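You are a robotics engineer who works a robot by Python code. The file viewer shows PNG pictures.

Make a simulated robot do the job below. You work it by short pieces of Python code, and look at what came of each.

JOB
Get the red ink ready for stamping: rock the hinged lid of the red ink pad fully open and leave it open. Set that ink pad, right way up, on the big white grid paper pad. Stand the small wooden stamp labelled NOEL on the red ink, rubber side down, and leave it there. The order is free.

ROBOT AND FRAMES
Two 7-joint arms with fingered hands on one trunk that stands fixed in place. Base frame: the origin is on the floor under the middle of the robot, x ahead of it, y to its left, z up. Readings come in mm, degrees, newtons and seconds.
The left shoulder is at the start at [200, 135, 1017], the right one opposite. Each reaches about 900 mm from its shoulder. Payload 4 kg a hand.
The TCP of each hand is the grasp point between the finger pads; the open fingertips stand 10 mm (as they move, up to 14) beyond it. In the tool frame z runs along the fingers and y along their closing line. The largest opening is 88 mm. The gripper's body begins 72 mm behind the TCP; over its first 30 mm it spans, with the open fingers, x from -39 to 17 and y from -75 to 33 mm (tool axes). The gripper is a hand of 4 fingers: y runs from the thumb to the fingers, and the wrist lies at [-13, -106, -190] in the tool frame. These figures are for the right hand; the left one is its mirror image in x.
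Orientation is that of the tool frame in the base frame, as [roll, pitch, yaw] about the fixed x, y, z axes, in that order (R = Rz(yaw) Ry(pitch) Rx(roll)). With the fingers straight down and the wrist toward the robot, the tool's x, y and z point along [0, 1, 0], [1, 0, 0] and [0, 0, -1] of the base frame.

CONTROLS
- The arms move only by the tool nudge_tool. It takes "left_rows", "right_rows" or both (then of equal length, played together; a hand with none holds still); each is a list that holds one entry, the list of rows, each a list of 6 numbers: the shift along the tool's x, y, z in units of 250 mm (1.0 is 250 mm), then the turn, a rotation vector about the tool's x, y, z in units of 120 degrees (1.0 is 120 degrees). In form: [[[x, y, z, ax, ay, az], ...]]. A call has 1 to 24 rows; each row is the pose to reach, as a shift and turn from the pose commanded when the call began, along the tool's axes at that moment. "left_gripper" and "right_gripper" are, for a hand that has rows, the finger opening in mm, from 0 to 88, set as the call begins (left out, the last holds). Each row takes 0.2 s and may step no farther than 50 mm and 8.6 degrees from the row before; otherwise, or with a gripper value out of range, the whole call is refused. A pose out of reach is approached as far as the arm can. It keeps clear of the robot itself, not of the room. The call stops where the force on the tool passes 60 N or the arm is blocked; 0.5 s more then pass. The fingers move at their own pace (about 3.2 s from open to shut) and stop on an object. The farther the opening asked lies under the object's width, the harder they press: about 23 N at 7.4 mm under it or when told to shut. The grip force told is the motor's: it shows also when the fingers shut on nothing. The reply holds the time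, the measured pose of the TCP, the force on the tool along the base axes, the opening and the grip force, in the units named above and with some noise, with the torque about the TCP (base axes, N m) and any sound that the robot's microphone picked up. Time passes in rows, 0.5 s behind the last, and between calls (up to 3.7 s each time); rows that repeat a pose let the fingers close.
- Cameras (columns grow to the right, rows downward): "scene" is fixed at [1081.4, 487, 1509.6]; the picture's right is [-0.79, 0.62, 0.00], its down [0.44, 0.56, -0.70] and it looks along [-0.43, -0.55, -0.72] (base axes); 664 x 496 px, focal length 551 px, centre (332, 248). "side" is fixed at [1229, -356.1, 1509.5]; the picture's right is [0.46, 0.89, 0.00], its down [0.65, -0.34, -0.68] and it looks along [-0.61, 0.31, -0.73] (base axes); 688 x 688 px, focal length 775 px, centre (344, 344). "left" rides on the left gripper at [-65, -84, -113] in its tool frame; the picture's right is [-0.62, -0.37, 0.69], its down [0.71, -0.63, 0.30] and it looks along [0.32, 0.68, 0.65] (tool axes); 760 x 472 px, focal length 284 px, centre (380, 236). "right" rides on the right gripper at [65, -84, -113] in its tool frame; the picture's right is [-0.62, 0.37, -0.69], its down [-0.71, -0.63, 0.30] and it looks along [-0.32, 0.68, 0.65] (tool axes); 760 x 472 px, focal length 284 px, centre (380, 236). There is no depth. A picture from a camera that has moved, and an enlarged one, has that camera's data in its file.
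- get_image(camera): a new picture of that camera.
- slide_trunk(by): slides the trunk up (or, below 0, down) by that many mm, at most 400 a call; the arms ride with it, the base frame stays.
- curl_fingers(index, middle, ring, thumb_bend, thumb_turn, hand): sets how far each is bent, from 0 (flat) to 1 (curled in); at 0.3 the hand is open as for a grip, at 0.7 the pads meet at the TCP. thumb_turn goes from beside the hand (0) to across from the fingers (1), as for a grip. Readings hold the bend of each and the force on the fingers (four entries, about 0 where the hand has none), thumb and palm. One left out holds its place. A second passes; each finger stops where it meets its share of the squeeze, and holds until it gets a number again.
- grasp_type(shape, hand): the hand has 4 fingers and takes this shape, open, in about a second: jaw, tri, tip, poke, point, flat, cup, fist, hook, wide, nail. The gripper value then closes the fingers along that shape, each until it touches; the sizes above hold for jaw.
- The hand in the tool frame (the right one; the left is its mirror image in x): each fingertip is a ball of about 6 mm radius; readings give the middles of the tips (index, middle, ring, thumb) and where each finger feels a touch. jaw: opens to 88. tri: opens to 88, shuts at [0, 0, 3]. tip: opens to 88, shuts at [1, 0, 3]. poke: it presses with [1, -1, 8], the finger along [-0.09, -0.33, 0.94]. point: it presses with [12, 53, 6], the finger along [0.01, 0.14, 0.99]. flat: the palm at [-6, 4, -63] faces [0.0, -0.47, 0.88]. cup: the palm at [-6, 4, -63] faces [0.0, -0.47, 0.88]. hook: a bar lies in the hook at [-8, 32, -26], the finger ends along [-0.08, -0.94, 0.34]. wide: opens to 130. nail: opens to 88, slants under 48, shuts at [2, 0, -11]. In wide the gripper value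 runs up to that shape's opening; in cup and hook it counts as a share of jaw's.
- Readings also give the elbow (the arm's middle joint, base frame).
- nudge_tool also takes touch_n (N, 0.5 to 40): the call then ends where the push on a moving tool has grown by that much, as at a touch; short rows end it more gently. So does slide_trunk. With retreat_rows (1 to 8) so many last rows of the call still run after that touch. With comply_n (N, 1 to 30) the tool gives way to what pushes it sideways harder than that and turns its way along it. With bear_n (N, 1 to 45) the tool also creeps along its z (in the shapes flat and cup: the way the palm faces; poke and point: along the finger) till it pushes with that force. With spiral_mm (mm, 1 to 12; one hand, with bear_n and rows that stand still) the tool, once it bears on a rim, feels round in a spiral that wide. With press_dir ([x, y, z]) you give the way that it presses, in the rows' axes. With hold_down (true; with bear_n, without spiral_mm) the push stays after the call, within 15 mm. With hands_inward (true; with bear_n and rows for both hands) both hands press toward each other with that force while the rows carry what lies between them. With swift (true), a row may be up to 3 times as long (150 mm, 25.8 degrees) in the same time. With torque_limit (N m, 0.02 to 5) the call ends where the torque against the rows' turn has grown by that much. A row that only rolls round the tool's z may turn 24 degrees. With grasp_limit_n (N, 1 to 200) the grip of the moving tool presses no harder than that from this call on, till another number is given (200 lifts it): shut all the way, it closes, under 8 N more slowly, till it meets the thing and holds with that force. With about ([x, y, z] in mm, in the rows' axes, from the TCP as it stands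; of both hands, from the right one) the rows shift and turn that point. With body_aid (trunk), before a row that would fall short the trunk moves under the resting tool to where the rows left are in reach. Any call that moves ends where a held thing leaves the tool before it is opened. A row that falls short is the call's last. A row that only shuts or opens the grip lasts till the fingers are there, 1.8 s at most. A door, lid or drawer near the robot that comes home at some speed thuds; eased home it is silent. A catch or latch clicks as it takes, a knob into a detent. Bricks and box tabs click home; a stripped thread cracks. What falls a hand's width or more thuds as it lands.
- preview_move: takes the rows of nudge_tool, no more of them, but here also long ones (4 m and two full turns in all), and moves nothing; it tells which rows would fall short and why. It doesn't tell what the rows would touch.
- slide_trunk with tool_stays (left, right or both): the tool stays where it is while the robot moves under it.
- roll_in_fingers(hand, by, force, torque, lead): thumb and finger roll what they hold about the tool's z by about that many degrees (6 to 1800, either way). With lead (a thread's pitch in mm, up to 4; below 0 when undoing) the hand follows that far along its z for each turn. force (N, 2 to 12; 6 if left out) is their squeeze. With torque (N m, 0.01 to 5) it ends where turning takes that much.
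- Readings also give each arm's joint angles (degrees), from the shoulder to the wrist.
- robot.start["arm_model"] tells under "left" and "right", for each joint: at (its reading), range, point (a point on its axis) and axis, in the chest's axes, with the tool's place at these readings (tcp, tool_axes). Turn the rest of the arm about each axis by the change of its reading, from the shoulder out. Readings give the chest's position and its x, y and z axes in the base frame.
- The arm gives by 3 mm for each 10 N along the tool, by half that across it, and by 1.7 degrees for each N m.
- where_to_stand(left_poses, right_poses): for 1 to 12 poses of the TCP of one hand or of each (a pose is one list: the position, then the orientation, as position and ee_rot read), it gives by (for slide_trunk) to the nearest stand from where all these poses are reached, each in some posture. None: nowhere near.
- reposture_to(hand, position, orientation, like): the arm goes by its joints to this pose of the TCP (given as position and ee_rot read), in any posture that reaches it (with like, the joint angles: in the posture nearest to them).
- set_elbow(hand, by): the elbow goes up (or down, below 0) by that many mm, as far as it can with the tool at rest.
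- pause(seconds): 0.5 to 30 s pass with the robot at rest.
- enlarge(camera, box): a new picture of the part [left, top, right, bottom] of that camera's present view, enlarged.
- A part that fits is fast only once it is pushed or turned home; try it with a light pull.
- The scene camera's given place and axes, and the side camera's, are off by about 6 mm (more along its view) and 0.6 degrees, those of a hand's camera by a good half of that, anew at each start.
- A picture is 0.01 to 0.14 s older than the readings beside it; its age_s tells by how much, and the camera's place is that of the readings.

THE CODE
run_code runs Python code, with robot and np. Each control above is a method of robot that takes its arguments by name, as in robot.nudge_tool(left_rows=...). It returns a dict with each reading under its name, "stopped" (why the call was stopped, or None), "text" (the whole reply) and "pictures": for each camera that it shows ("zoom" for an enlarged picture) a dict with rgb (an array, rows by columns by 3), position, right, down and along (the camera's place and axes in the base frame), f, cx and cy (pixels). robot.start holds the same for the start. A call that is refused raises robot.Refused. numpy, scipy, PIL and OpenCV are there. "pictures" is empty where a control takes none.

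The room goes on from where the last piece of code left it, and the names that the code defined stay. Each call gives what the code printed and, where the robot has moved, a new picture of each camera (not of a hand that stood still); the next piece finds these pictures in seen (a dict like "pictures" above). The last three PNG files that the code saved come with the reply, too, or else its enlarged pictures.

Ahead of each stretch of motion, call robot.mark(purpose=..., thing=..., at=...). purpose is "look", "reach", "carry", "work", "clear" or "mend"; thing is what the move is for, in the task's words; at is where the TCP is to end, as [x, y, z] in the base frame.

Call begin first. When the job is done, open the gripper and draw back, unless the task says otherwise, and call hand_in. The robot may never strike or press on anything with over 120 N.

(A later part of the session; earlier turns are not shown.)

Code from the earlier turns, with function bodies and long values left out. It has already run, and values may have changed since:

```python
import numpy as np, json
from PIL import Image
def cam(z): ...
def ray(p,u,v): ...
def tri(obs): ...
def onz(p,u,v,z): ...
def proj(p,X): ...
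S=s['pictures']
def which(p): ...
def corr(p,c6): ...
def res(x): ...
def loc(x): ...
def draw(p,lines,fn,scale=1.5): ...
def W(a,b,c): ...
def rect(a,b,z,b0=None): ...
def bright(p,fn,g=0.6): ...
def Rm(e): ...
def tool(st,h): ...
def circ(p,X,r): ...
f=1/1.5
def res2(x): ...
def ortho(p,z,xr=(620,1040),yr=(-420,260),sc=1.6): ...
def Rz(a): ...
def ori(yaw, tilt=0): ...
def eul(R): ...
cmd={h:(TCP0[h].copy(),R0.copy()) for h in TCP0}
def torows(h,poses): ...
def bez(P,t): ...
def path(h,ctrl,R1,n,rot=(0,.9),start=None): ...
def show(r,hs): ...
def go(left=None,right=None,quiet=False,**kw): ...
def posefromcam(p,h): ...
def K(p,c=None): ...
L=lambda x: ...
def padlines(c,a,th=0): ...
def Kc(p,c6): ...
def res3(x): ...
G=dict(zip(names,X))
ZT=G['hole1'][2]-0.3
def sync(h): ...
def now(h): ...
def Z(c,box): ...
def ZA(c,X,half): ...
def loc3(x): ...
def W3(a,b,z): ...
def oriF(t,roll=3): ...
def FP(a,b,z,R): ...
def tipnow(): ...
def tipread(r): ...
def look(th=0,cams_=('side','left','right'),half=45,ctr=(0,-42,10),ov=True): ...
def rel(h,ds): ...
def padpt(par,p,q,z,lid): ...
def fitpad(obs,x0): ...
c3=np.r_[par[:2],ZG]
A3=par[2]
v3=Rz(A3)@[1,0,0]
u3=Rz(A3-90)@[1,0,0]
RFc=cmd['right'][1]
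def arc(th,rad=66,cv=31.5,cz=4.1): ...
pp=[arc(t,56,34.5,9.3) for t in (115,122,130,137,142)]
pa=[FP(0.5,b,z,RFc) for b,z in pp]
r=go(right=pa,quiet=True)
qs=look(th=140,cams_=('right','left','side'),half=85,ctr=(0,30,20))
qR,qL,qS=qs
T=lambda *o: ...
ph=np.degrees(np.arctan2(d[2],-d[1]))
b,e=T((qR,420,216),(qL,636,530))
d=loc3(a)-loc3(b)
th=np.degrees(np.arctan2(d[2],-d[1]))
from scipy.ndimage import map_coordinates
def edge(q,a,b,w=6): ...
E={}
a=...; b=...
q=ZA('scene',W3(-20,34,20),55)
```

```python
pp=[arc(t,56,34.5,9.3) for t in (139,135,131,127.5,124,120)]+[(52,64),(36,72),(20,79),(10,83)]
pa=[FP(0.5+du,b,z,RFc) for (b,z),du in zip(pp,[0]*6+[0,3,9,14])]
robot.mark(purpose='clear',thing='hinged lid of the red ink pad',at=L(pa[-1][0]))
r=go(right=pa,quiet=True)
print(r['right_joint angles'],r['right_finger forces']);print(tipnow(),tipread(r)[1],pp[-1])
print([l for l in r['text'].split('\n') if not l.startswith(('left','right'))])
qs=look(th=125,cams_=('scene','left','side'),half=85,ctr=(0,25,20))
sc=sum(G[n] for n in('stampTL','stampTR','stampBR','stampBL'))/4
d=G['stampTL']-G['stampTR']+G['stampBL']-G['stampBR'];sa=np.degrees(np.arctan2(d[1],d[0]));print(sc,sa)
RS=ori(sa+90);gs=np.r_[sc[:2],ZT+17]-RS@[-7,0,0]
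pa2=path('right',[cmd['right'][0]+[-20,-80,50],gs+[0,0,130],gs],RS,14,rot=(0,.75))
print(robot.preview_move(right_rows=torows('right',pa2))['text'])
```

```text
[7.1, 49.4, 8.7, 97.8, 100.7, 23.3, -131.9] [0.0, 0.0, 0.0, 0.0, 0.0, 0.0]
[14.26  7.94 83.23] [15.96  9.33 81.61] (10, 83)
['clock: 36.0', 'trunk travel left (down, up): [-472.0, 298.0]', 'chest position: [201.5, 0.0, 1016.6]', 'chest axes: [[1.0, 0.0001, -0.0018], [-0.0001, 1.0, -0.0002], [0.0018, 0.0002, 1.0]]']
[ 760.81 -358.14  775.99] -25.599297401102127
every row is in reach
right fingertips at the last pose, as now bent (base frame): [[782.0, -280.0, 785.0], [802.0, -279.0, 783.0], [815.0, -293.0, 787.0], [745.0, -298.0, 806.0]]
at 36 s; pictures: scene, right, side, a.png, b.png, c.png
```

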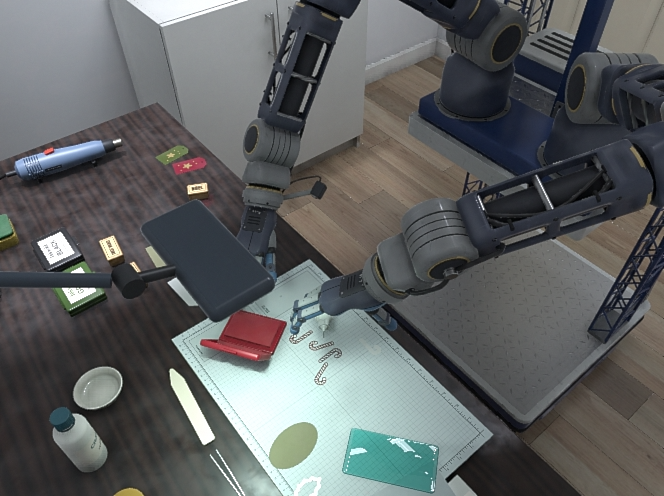

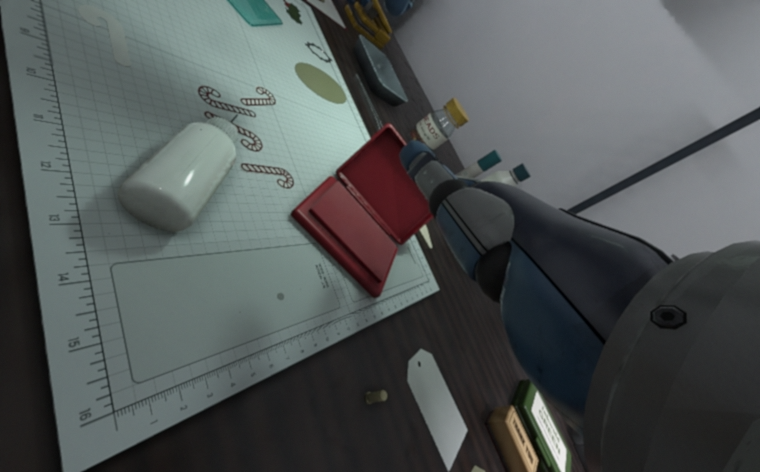

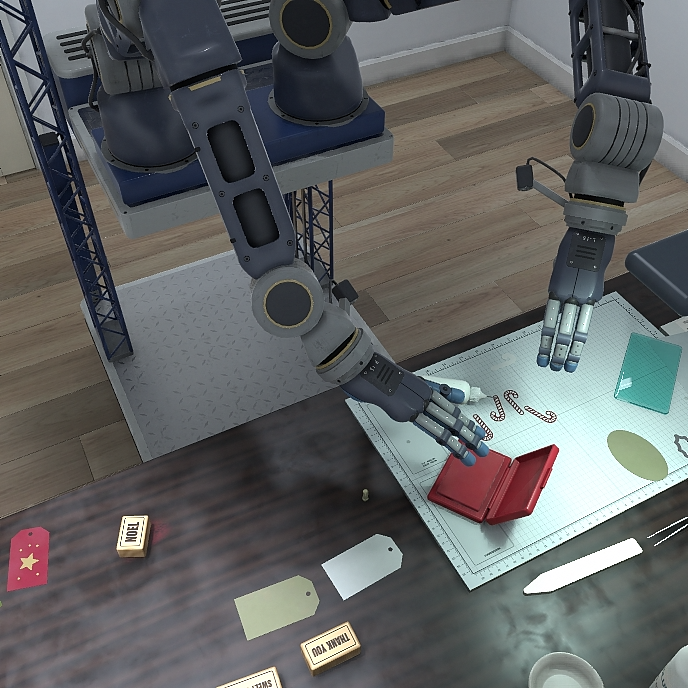

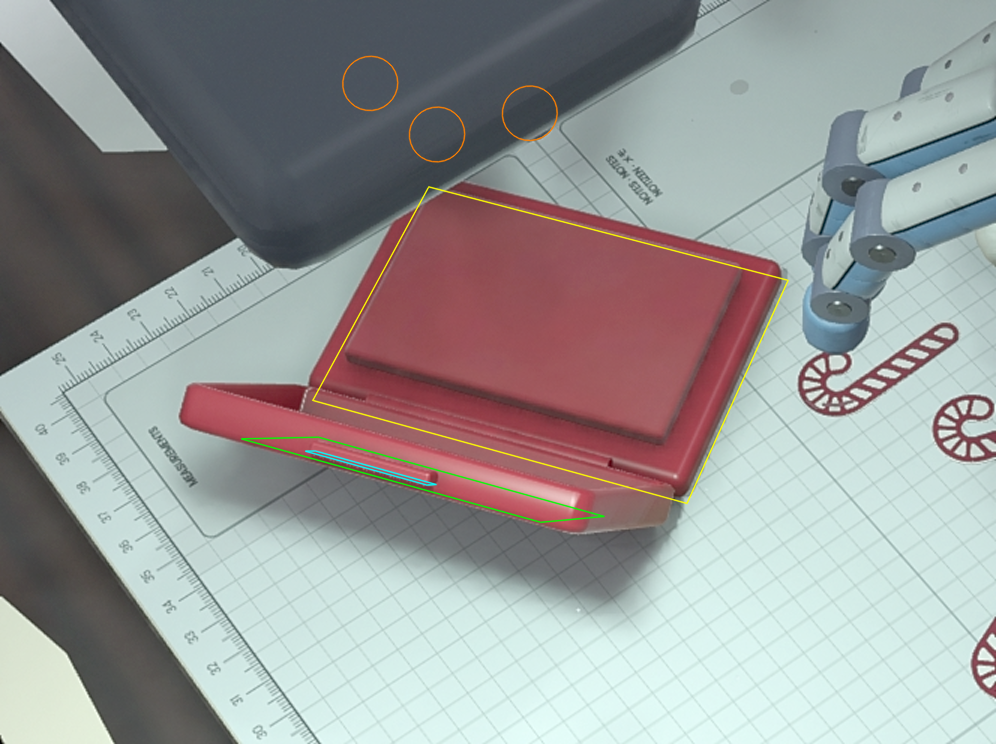

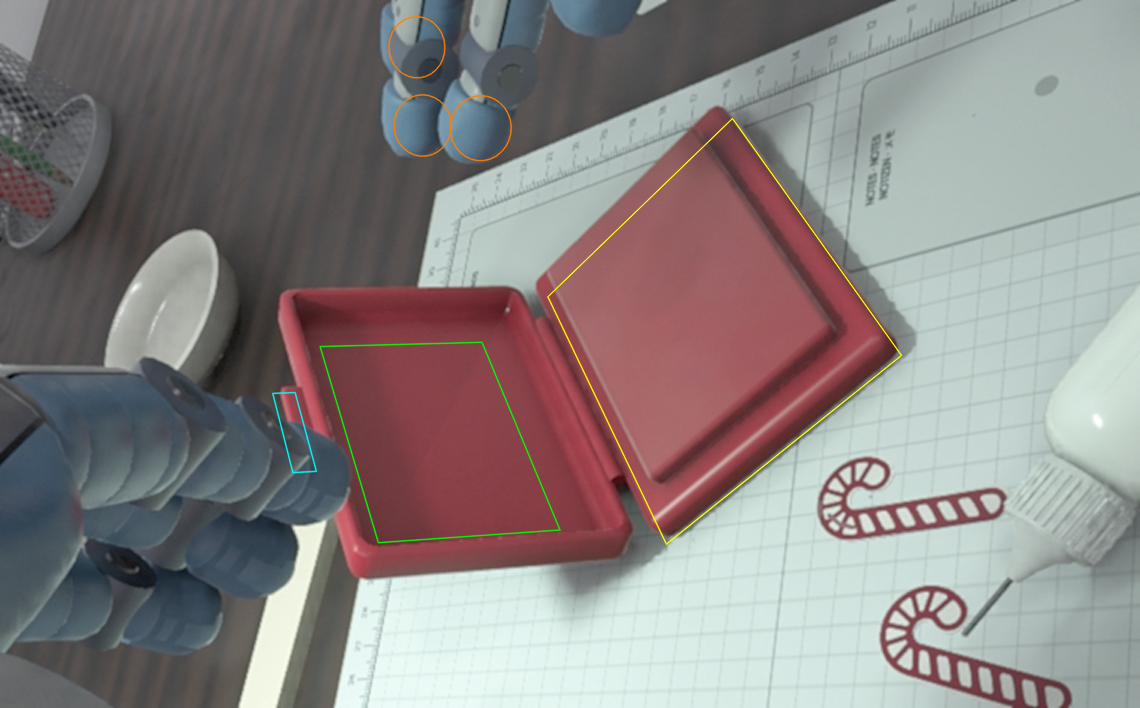

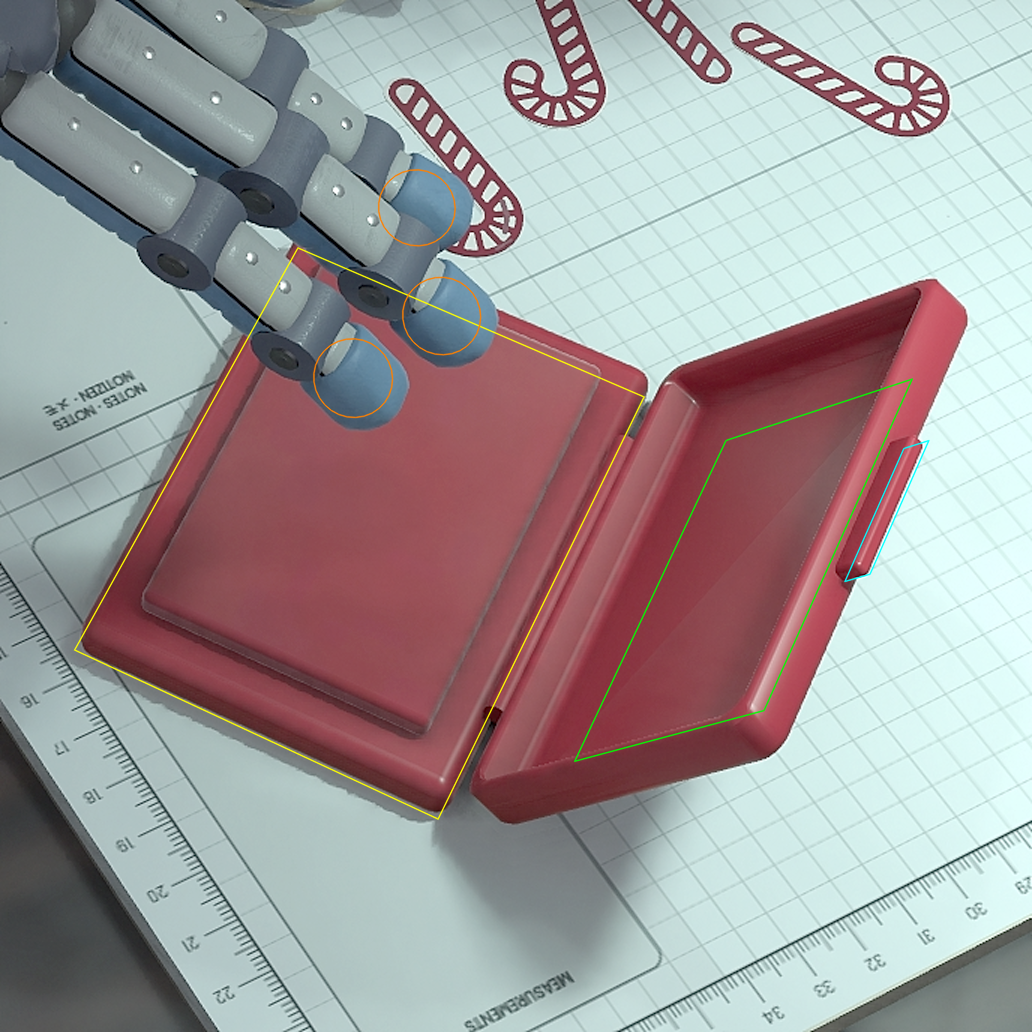

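```python
print('lid',edge(qs[2],(530,819),(755,762))[:2],'base',edge(qs[2],(100,657),(420,805))[:2])
fc=[tri([(qs[0],662*f,438*f),(qs[1],652*f,479*f),(qs[2],600*f,369*f)]),tri([(qs[0],347*f,352*f),(qs[1],556*f,286*f),(qs[2],426*f,725*f)]),tri([(qs[0],739*f,265*f),(qs[1],833*f,326*f)]),tri([(qs[1],695*f,131*f),(qs[2],143*f,599*f)])]
for x,e in fc:print(loc3(x),e)
robot.mark(purpose='reach',thing='wooden stamp labelled NOEL',at=L(gs))
r=robot.grasp_type(shape='jaw',hand='right')
P,R=now('right');P2_,R2_=tool(r,'right');print(P,P2_,cmd['right'][0])
cmd['right']=((P+P2_)/2,cmd['right'][1])
pa2=path('right',[cmd['right'][0]+[-10,-80,35],gs+[0,0,110],gs],RS,14,rot=(0,.75))
r=go(right=pa2,right_gripper=52)
def stamplines(c,a):
    w=lambda p,q,z:np.array(c)+Rz(a)@[p,q,z]
    return [([w(-16.6,-10.3,0),w(16.6,-10.3,0),w(16.6,10.3,0),w(-16.6,10.3,0),w(-16.6,-10.3,0)],(0,255,0))]
q1=ZA('right',sc,50);draw(q1,stamplines(sc,sa),'a.png');q2=ZA('side',sc,50);draw(q2,stamplines(sc,sa),'b.png')
```

```text
lid (np.float64(124.83071921644466), np.float64(0.20698343643470005)) base (np.float64(-0.5941743459083053), np.float64(0.18187904209128897))
[-39.43  24.76  12.05] [0.4, 0.7, 0.6]
[38.45 25.13 10.  ] [2.2, 2.0, 0.5]
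[-37.87 -26.19  10.55] [0.1, 0.1]
[ 39.48 -24.82  11.24] [0.3, 0.3]
[800.97 -46.19 809.87] [802.1 -46.5 808.3] [802.74 -45.38 810.01]
stopped None clock 40.1
  right_position [756.0, -354.9, 766.1]
  right_ee_rot [180.0, -0.1, 154.6]
  right_ft_force [-0.2, -0.4, 0.0]
  right_ft_torque [-0.02, 0.05, 0.0]
  right_gripper_width 52.3
  right_gripper_force 0.1
  right_shape jaw
  right_bend [0.46, 0.46, 0.46, 0.46, 1.0]
  right_finger forces [0.0, 0.0, 0.0, 0.0, 0.1, 0.0]
  right_fingertips [[5.2, 31.8, 3.6], [-8.8, 32.9, 2.9], [-22.9, 32.5, 0.3], [-0.5, -31.7, 3.3]]
  right_joint angles [27.9, 65.6, -7.5, 64.4, 49.4, 65.5, -123.6]
  right_elbow [501.3, -302.0, 1133.0]
  right joints allow a turn about the tool's z of [230.0, -40.0]
  trunk travel left (down, up) [-472.0, 298.0]
  chest position [202.2, 0.1, 1016.2]
at 40 s; pictures: scene, right, side, a.png, b.png
```

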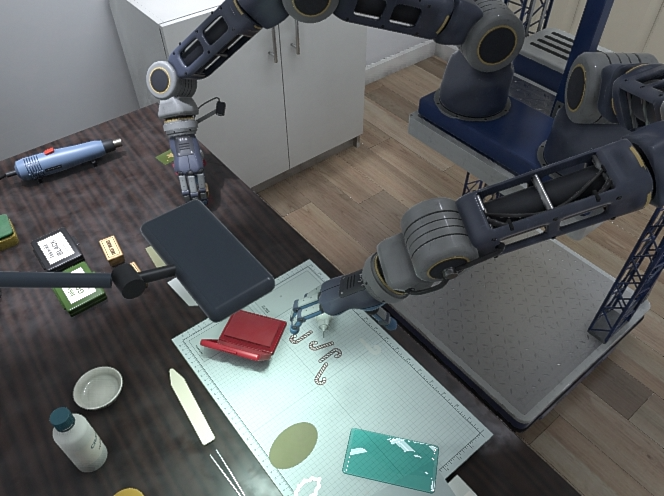

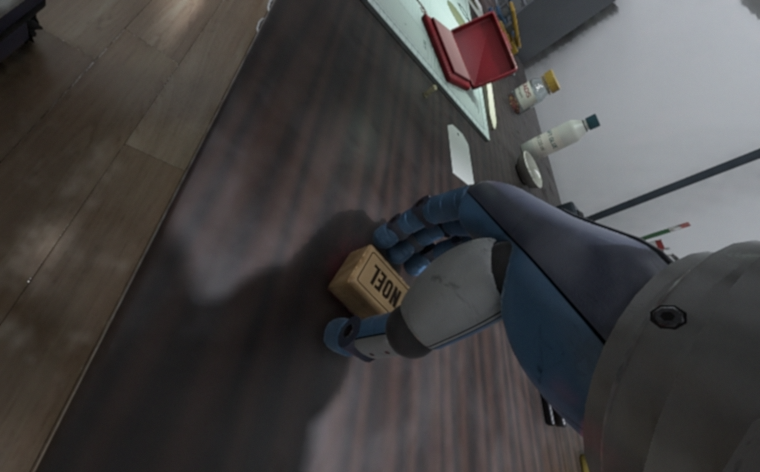

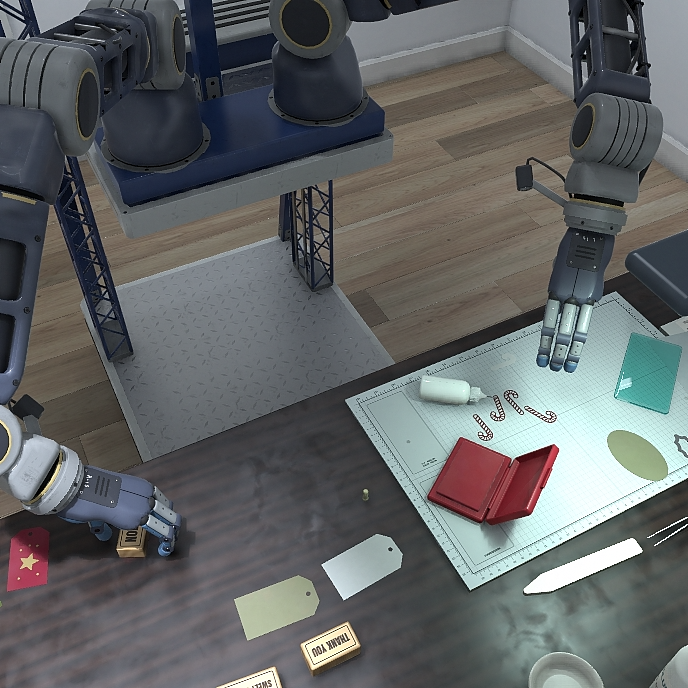

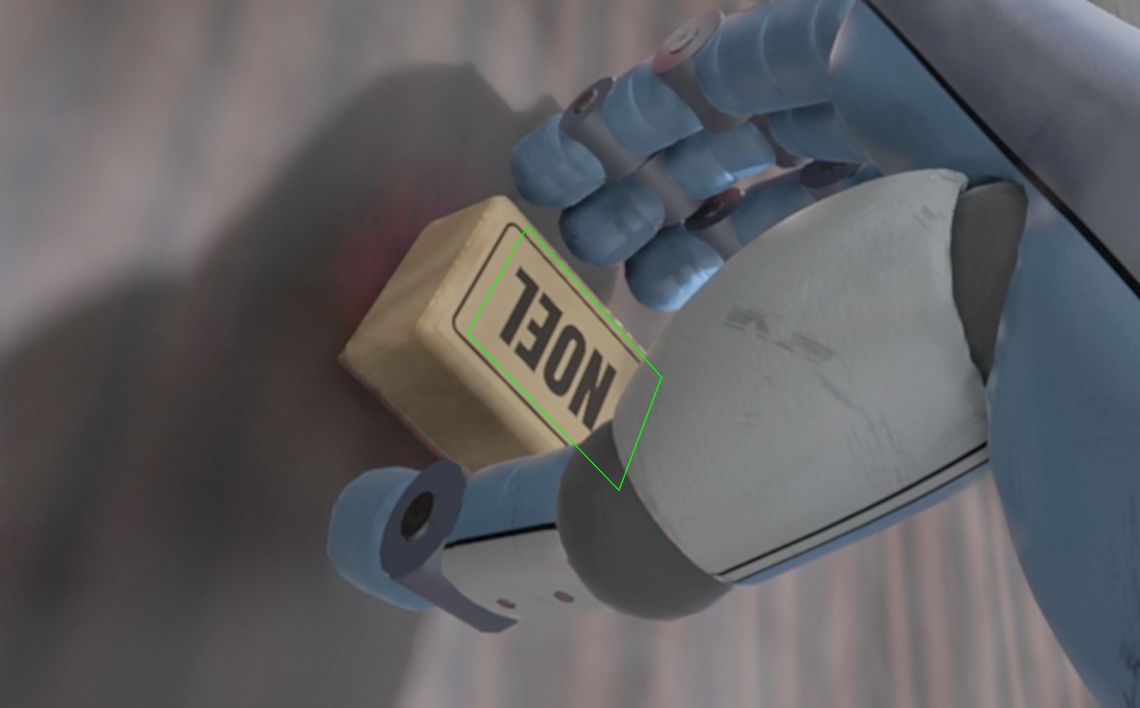

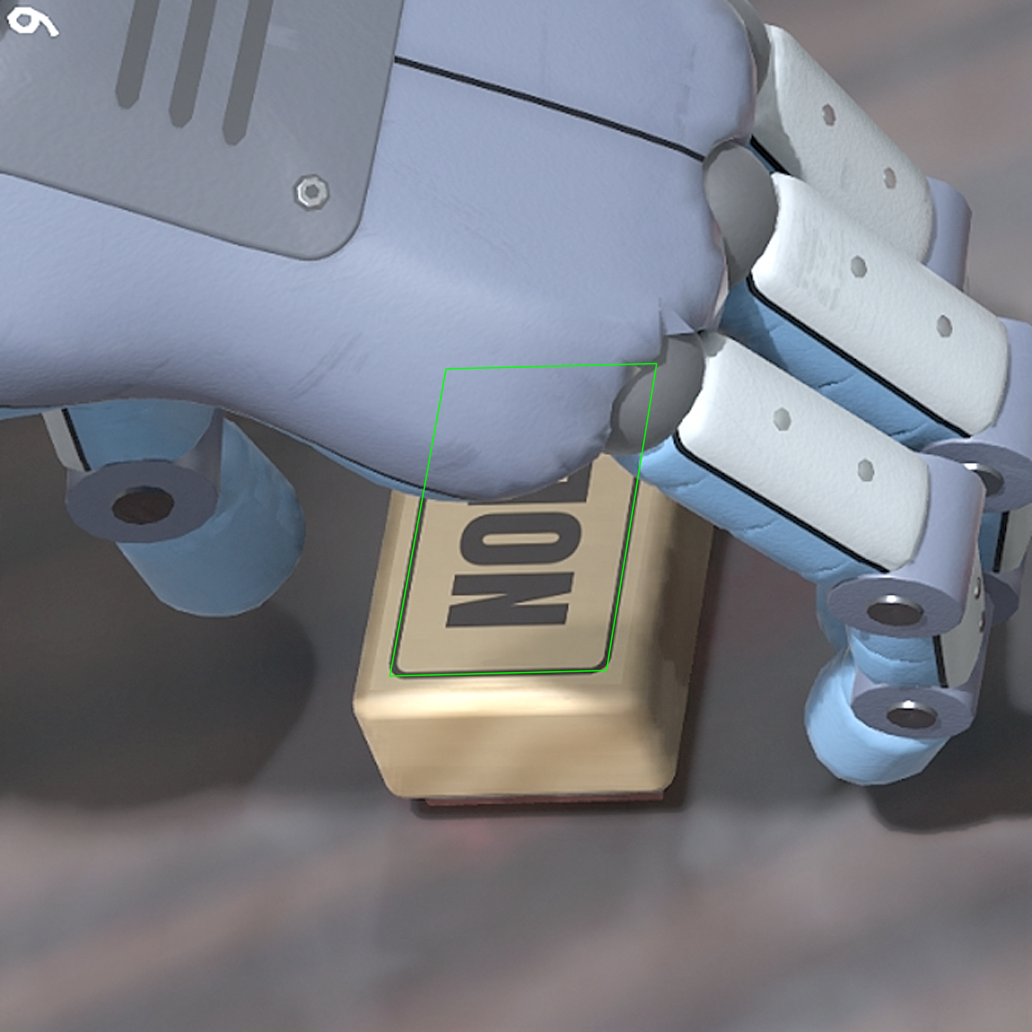

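```python
r=go(right=[cmd['right']],right_gripper=15,grasp_limit_n=8)
RP_=ori(A3);ps=W3(0,-1.5,12+17)-RP_@[-7,0,0]
if 22<r['right_gripper_width']<31 and r['right_gripper_force']>4:
    robot.mark(purpose='carry',thing='wooden stamp labelled NOEL',at=L(ps))
    pa=path('right',[gs+[0,0,90],ps+[0,0,75],ps+[0,0,7]],RP_,17,rot=(.1,.85))
    r=go(right=pa)
    qs=look(th=125,cams_=('right','left','side'),half=60,ctr=(0,0,25),ov=False)
```

```text
stopped None clock 41.4
  right_position [756.1, -355.0, 766.4]
  right_ee_rot [-179.9, -0.1, 154.6]
  right_ft_force [-0.2, 0.6, -0.5]
  right_mean force [-0.07, -0.15, -0.14]
  right_ft_torque [0.02, 0.01, -0.02]
  right_gripper_width 26.0
  right_gripper_force 7.4
  right_shape jaw
  right_bend [0.6, 0.6, 0.61, 0.57, 1.0]
  right_finger forces [3.8, 2.0, 1.3, 0.0, 7.2, 0.1]
  right_fingertips [[5.3, 18.1, 3.2], [-9.1, 17.8, 3.6], [-22.6, 15.7, 0.6], [1.2, -18.6, 2.1]]
  right_touch [[5.1, 13.2, 3.1], [-8.9, 12.6, 3.1], [-22.7, 11.6, 0.4], [0.3, -14.2, 1.7]]
  right_joint angles [27.8, 65.5, -7.6, 64.4, 49.4, 65.4, -123.6]
  right_elbow [501.3, -302.0, 1133.0]
  right joints allow a turn about the tool's z of [230.0, -40.0]
  trunk travel left (down, up) [-472.0, 298.0]
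  chest position [202.1, 0.1, 1016.2]
stopped None clock 45.1
  right_position [857.7, 8.9, 792.5]
  right_ee_rot [-179.6, 0.2, 123.9]
  right_ft_force [-0.6, 0.8, -0.4]
  right_ft_torque [0.02, 0.0, 0.0]
  right_gripper_width 23.4
  right_gripper_force 8.0
  right_shape jaw
  right_bend [0.6, 0.6, 0.61, 0.59, 1.0]
  right_finger forces [4.0, 1.9, 1.1, 0.0, 7.1, 0.0]
  right_fingertips [[5.3, 17.4, 3.4], [-9.1, 17.8, 3.6], [-22.4, 17.0, -0.1], [0.6, -18.6, 1.9]]
  right_touch [[5.5, 12.7, 3.8], [-8.9, 13.5, 3.0], [-22.7, 12.3, -0.2], [-0.7, -14.7, 2.2]]
  right_joint angles [-11.8, 57.9, -7.6, 76.2, 62.9, 23.2, -78.7]
  right_elbow [519.8, -70.1, 1175.4]
  right joints allow a turn about the tool's z of [90.0, -60.0]
  trunk travel left (down, up) [-472.0, 298.0]
  chest position [202.7, -0.2, 1015.8]
at 45 s; pictures: scene, right, side, a.png, b.png, c.png
```

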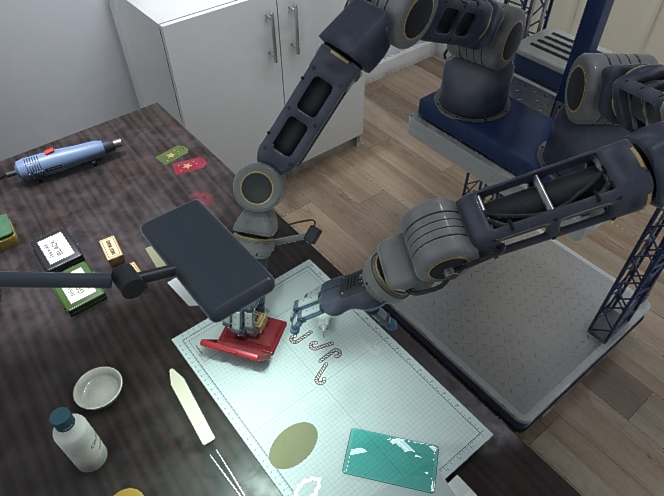

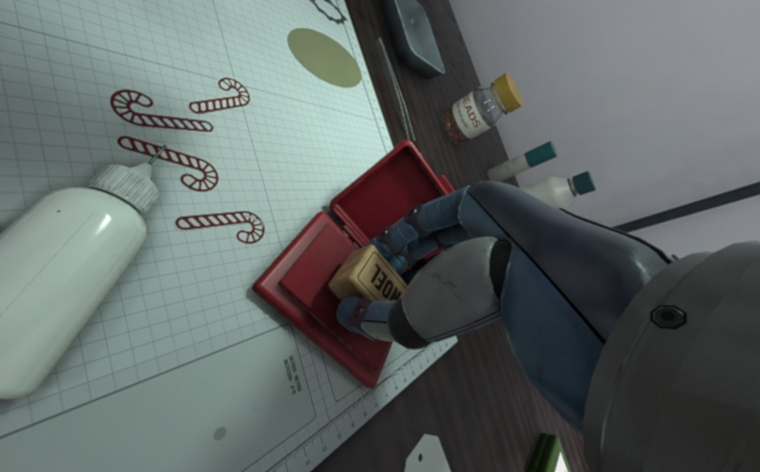

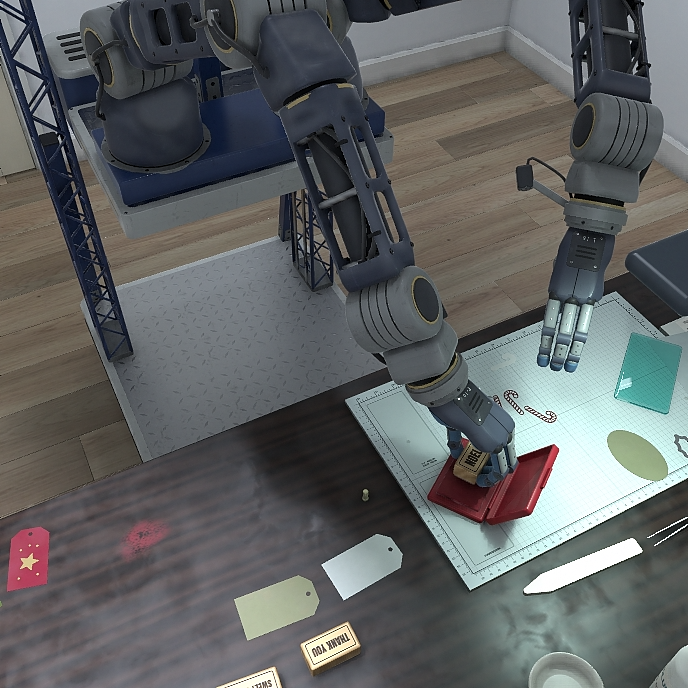

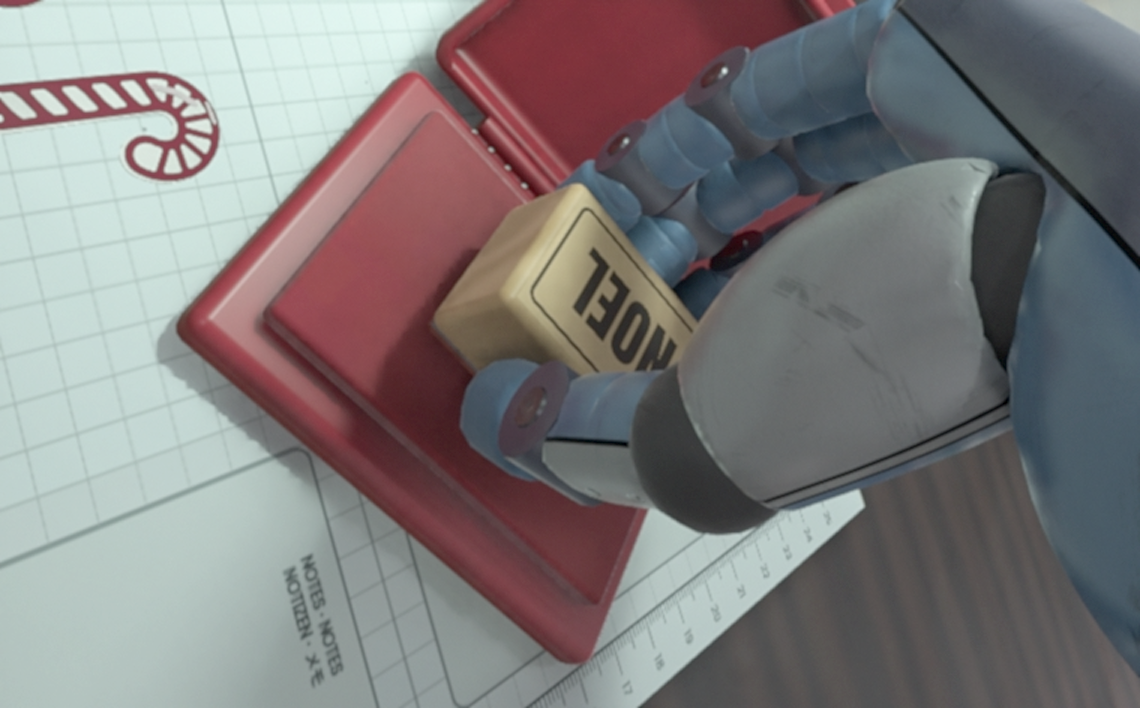

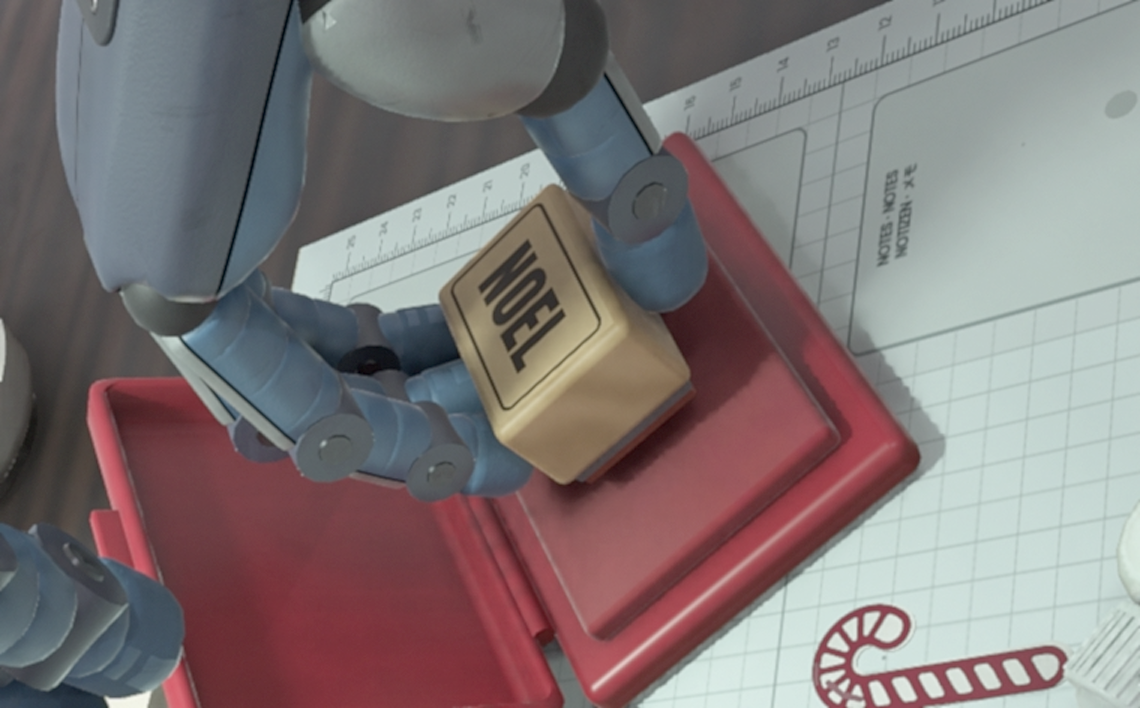

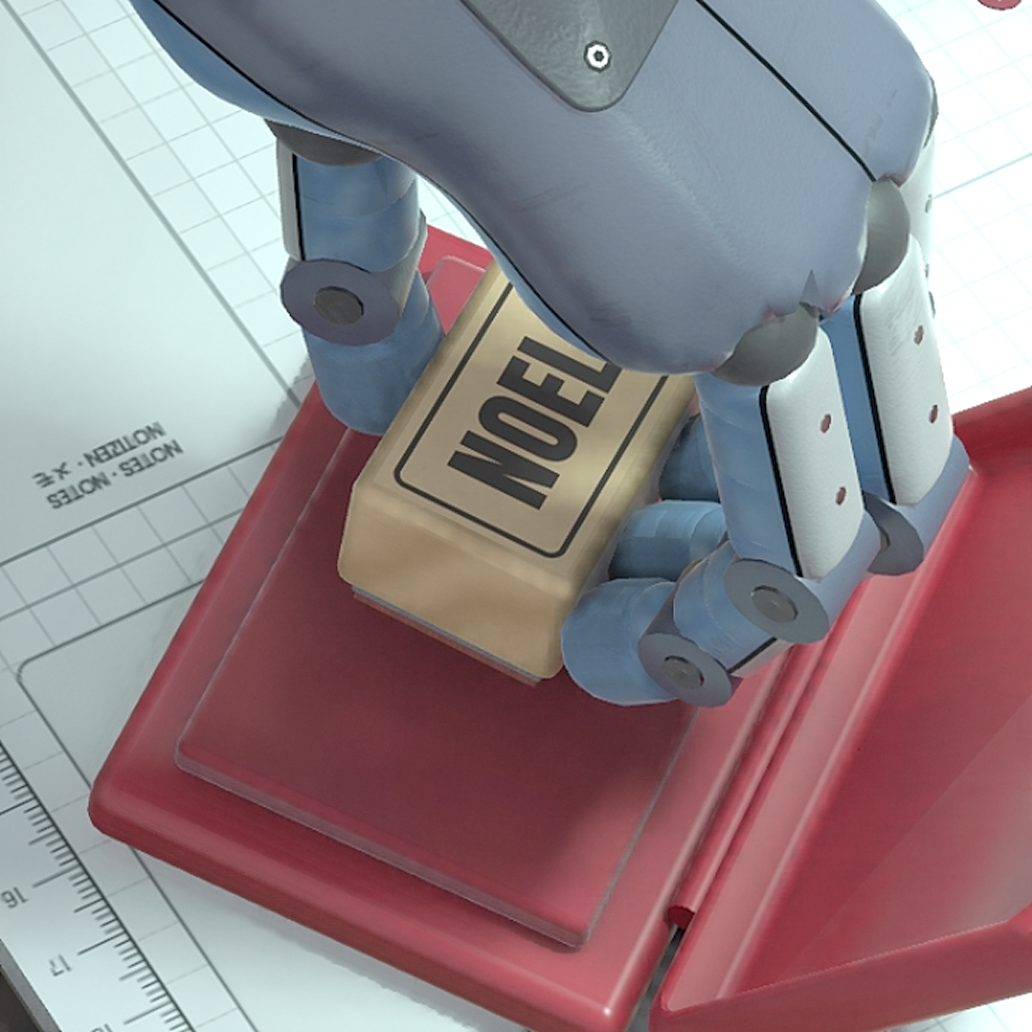

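```python
r=go(right=rel('right',[(0,0,-z) for z in(3.5,6.5,8.5,10,11.5,13,14.5)]),touch_n=1.5,quiet=True)
print(r['stopped'],r['right_position'],r['right_ft_force'])
if r['stopped']:
    cmd['right']=(np.array(r['right_position']),cmd['right'][1]);p0=cmd['right'][0]
    end=p0+[-90,-110,125]
    robot.mark(purpose='clear',thing='wooden stamp labelled NOEL',at=L(end))
    r=go(right=[cmd['right']],right_gripper=44,quiet=True);print(r['right_gripper_width'],r['right_finger forces'])
    if r['right_gripper_width']>38:
        r=go(right=path('right',[p0+[0,0,85],end],RP_,9))
    qs=[ZA(c,W3(0,20,20),80) for c in('scene','left','side')]
    for q,fn in zip(qs,('a.png','b.png','c.png')):draw(q,padlines(c3,A3,125)[1:],fn)
```

```text
stopped stopped in row 4 (right hand): the force on the tool changed by as much as was asked; the commanded pose now lies on the row's line, as far along as the tool got clock 46.3
  right_position [857.4, 8.5, 786.4]
  right_ee_rot [-179.7, 0.2, 123.9]
  right_ft_force [0.5, 0.2, 0.0]
  right_ft_torque [-0.01, -0.01, 0.02]
  right_gripper_width 23.4
  right_gripper_force 8.1
  right_shape jaw
  right_bend [0.6, 0.6, 0.61, 0.59, 1.0]
  right_finger forces [4.3, 1.8, 1.1, 0.1, 7.3, 0.1]
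  right_fingertips [[5.3, 17.4, 3.4], [-9.1, 17.8, 3.6], [-22.4, 17.0, -0.1], [0.6, -18.6, 1.9]]
  right_touch [[4.6, 12.9, 3.9], [-8.5, 12.9, 3.5], [-23.2, 12.5, 0.4], [-1.6, -14.8, 2.2]]
  right_joint angles [-11.3, 58.3, -6.8, 76.2, 63.2, 22.5, -79.5]
  right_elbow [522.3, -76.5, 1173.0]
  right joints allow a turn about the tool's z of [80.0, -60.0]
  trunk travel left (down, up) [-472.0, 298.0]
  chest position [202.7, -0.2, 1015.9]
  stopped in row 4 (right hand) the force on the tool changed by as much as was asked; the commanded pose now lies on the row's line, as far along as the tool got
stopped in row 4 (right hand): the force on the tool changed by as much as was asked; the commanded pose now lies on the row's line, as far along as the tool got [857.4, 8.5, 786.4] [0.5, 0.2, 0.0]
43.3 [0.1, 0.0, 0.1, 0.0, 0.0, 0.0]
stopped None clock 49.6
  right_position [767.0, -101.5, 909.0]
  right_ee_rot [-179.9, 0.0, 123.9]
  right_ft_force [-0.8, 0.2, -0.2]
  right_ft_torque [0.03, 0.02, -0.01]
  right_gripper_width 43.3
  right_gripper_force 0.1
  right_shape jaw
  right_bend [0.5, 0.51, 0.5, 0.5, 1.0]
  right_finger forces [0.1, 0.1, 0.0, 0.0, 0.0, 0.0]
  right_fingertips [[4.9, 28.0, 4.3], [-9.5, 28.0, 2.8], [-23.2, 28.2, -0.3], [-0.5, -28.9, 3.0]]
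  right_joint angles [-1.6, 33.8, -8.1, 100.2, 62.2, 29.7, -89.2]
  right_elbow [430.6, -133.2, 1296.4]
  right joints allow a turn about the tool's z of [180.0, -120.0]
  trunk travel left (down, up) [-472.0, 298.0]
  chest position [202.5, -0.3, 1015.9]
at 50 s; pictures: scene, right, side, a.png, b.png, c.png
```

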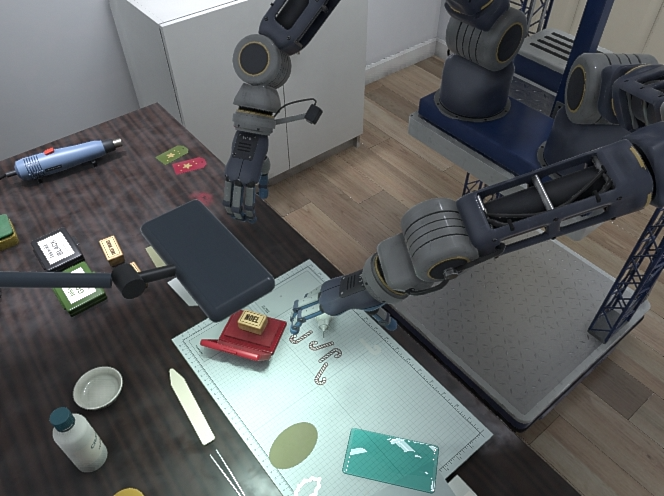

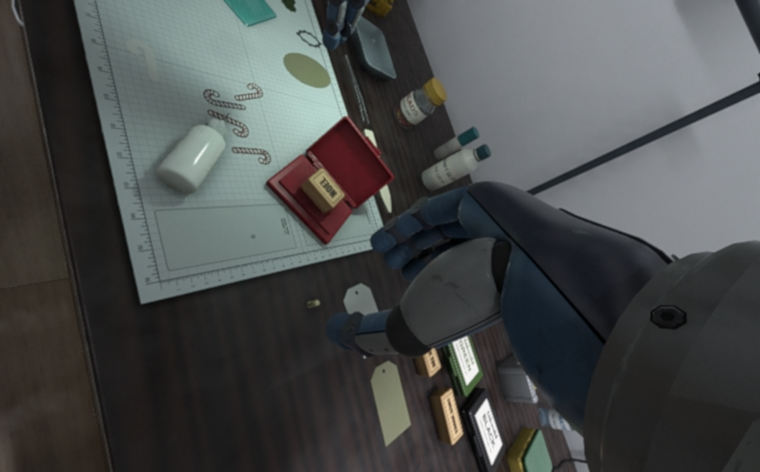

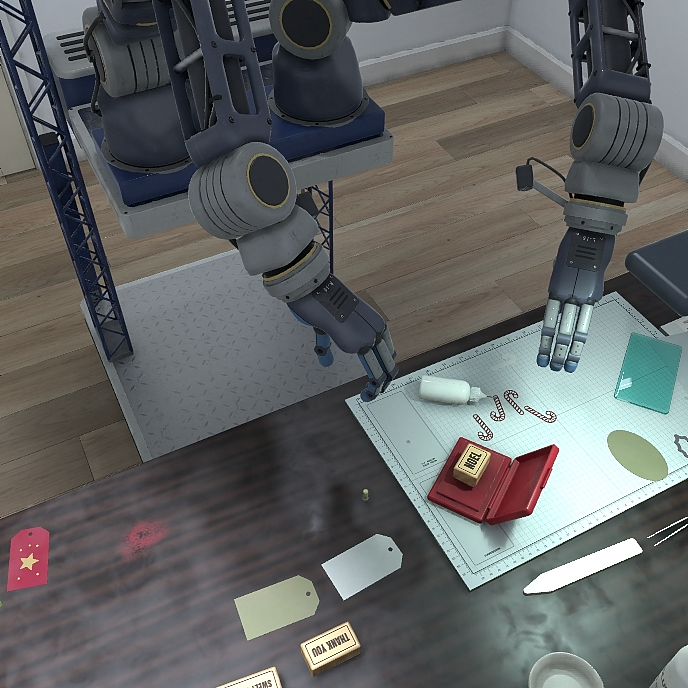

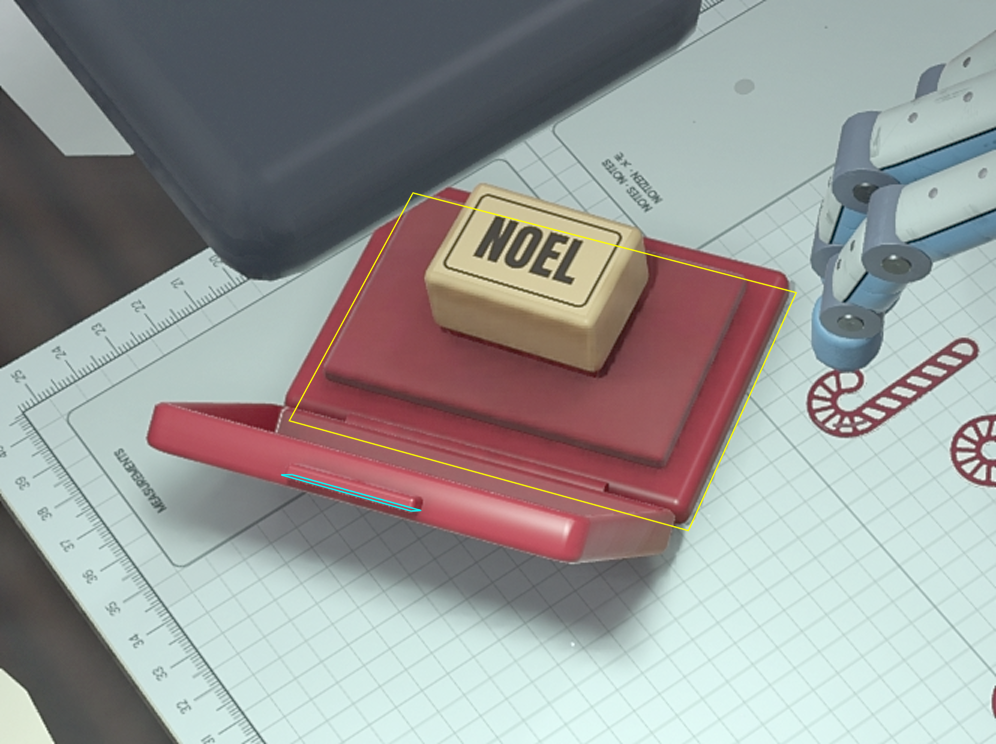

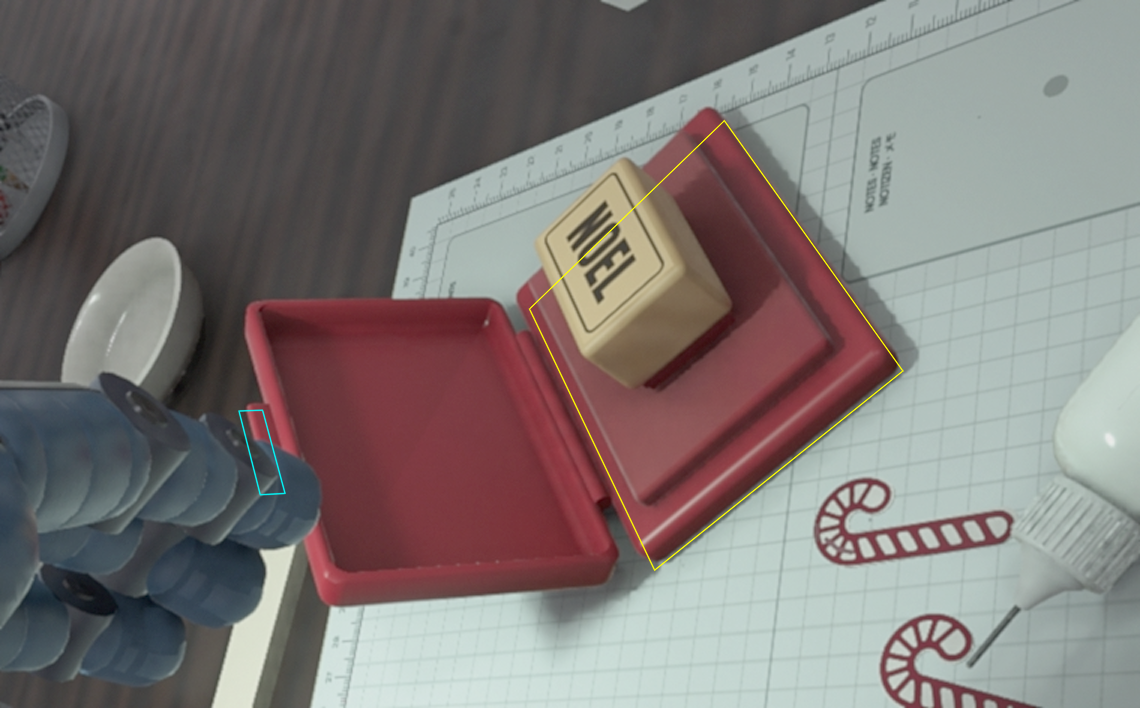

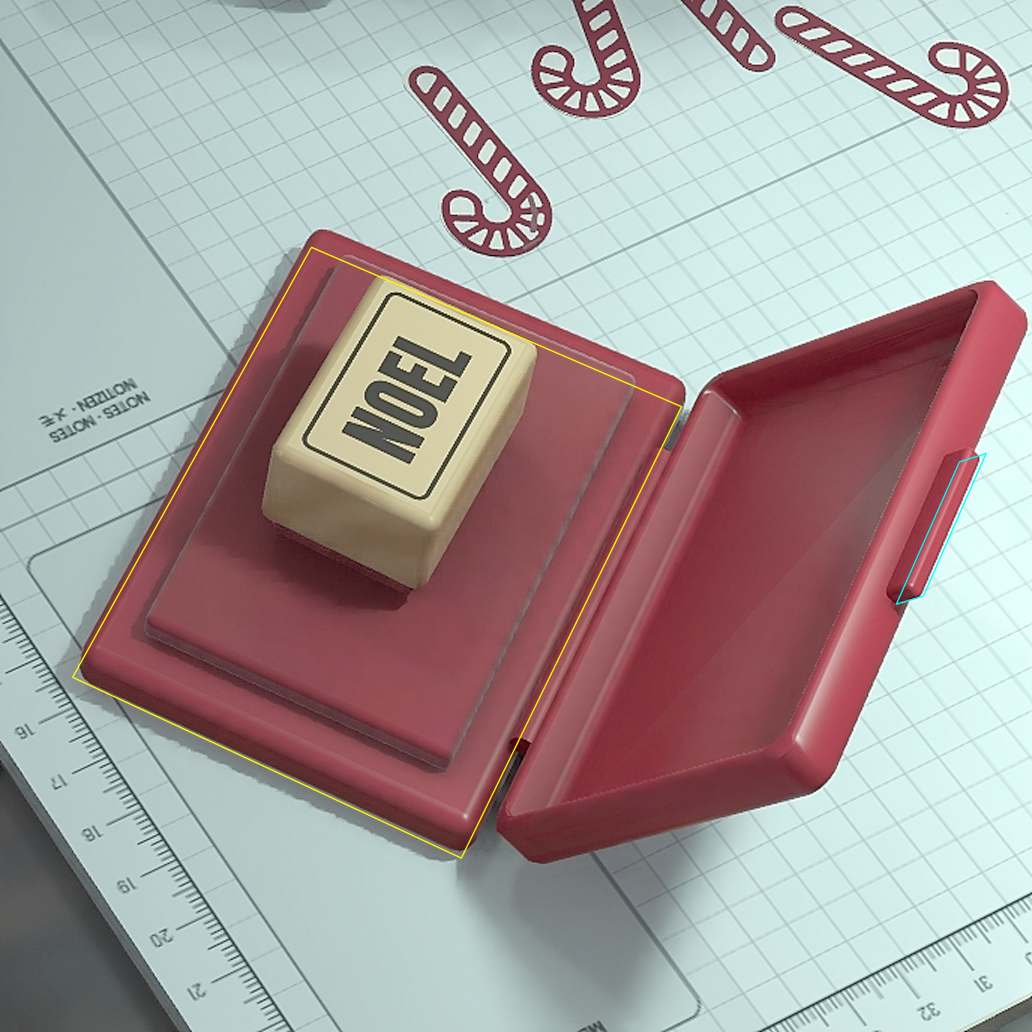

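```python
print('lid',edge(qs[2],(555,859),(795,799))[:2],'base',edge(qs[2],(100,687),(440,845))[:2])
for c,fn in(('side','a.png'),('scene','b.png')):
    Image.fromarray(np.hstack([S[c]['rgb'],cam(robot.get_image(camera=c))['rgb']]).astype(np.uint8)).save(fn)
```

```text
lid (np.float64(124.81243336969271), np.float64(0.2162861395390679)) base (np.float64(-0.5902518924207278), np.float64(0.1705835462241981))
at 50 s; pictures: a.png, b.png
```

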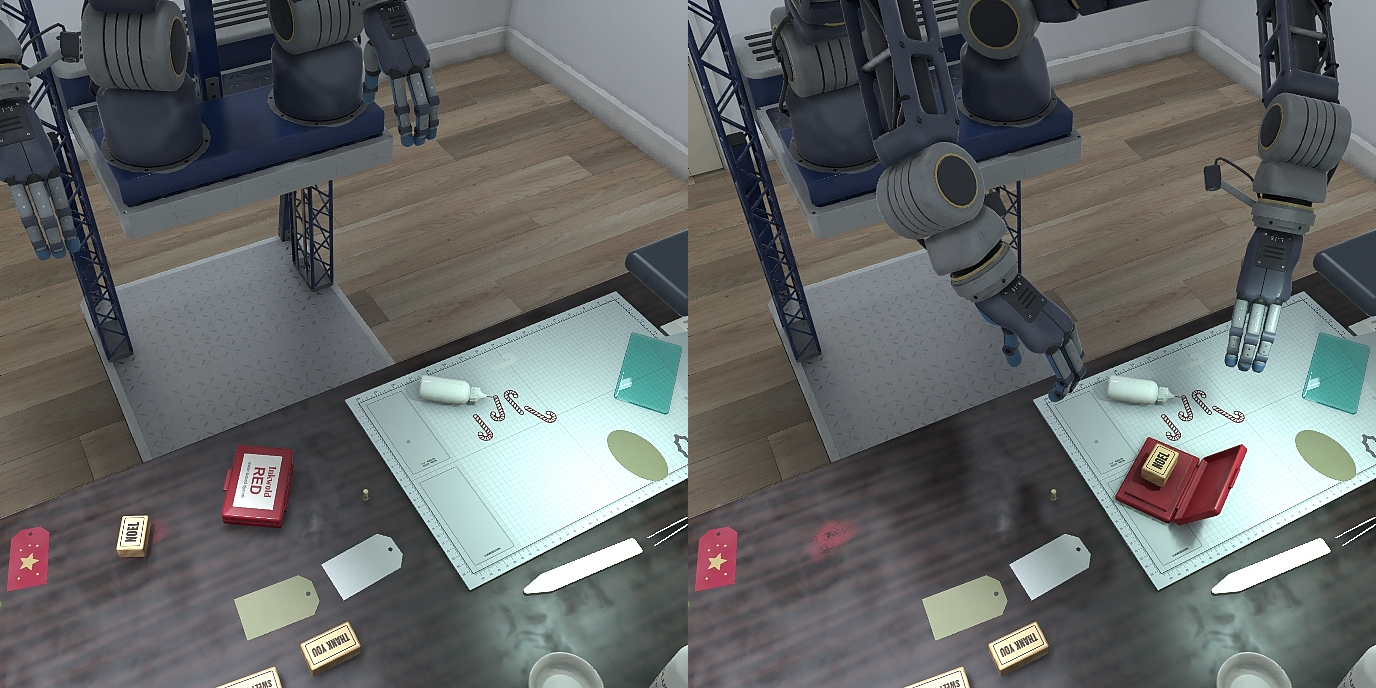

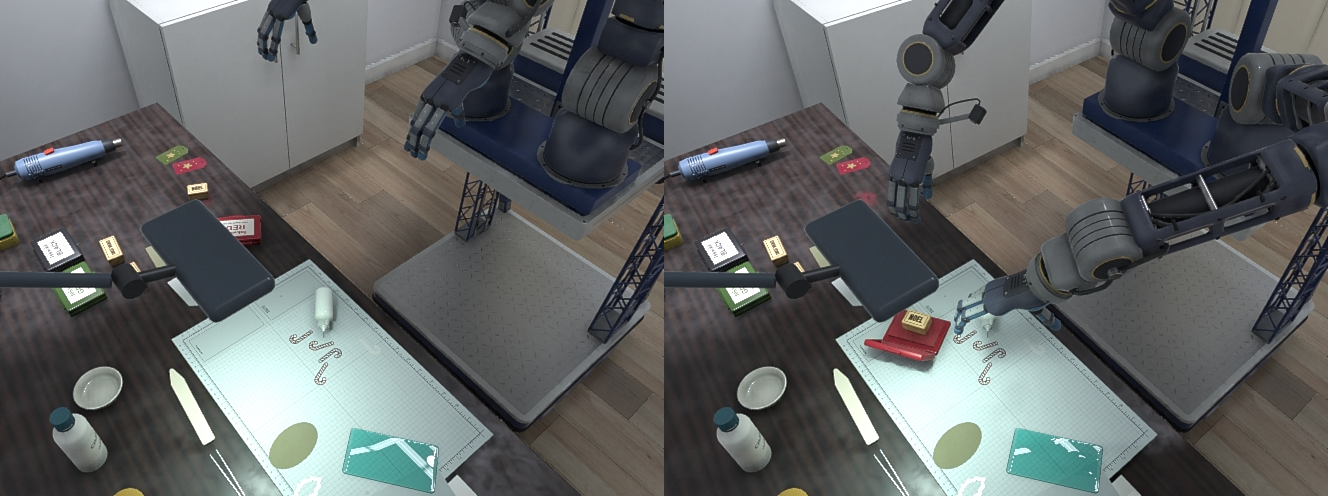

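Request:
hand_in()

```text
Handed in.
```

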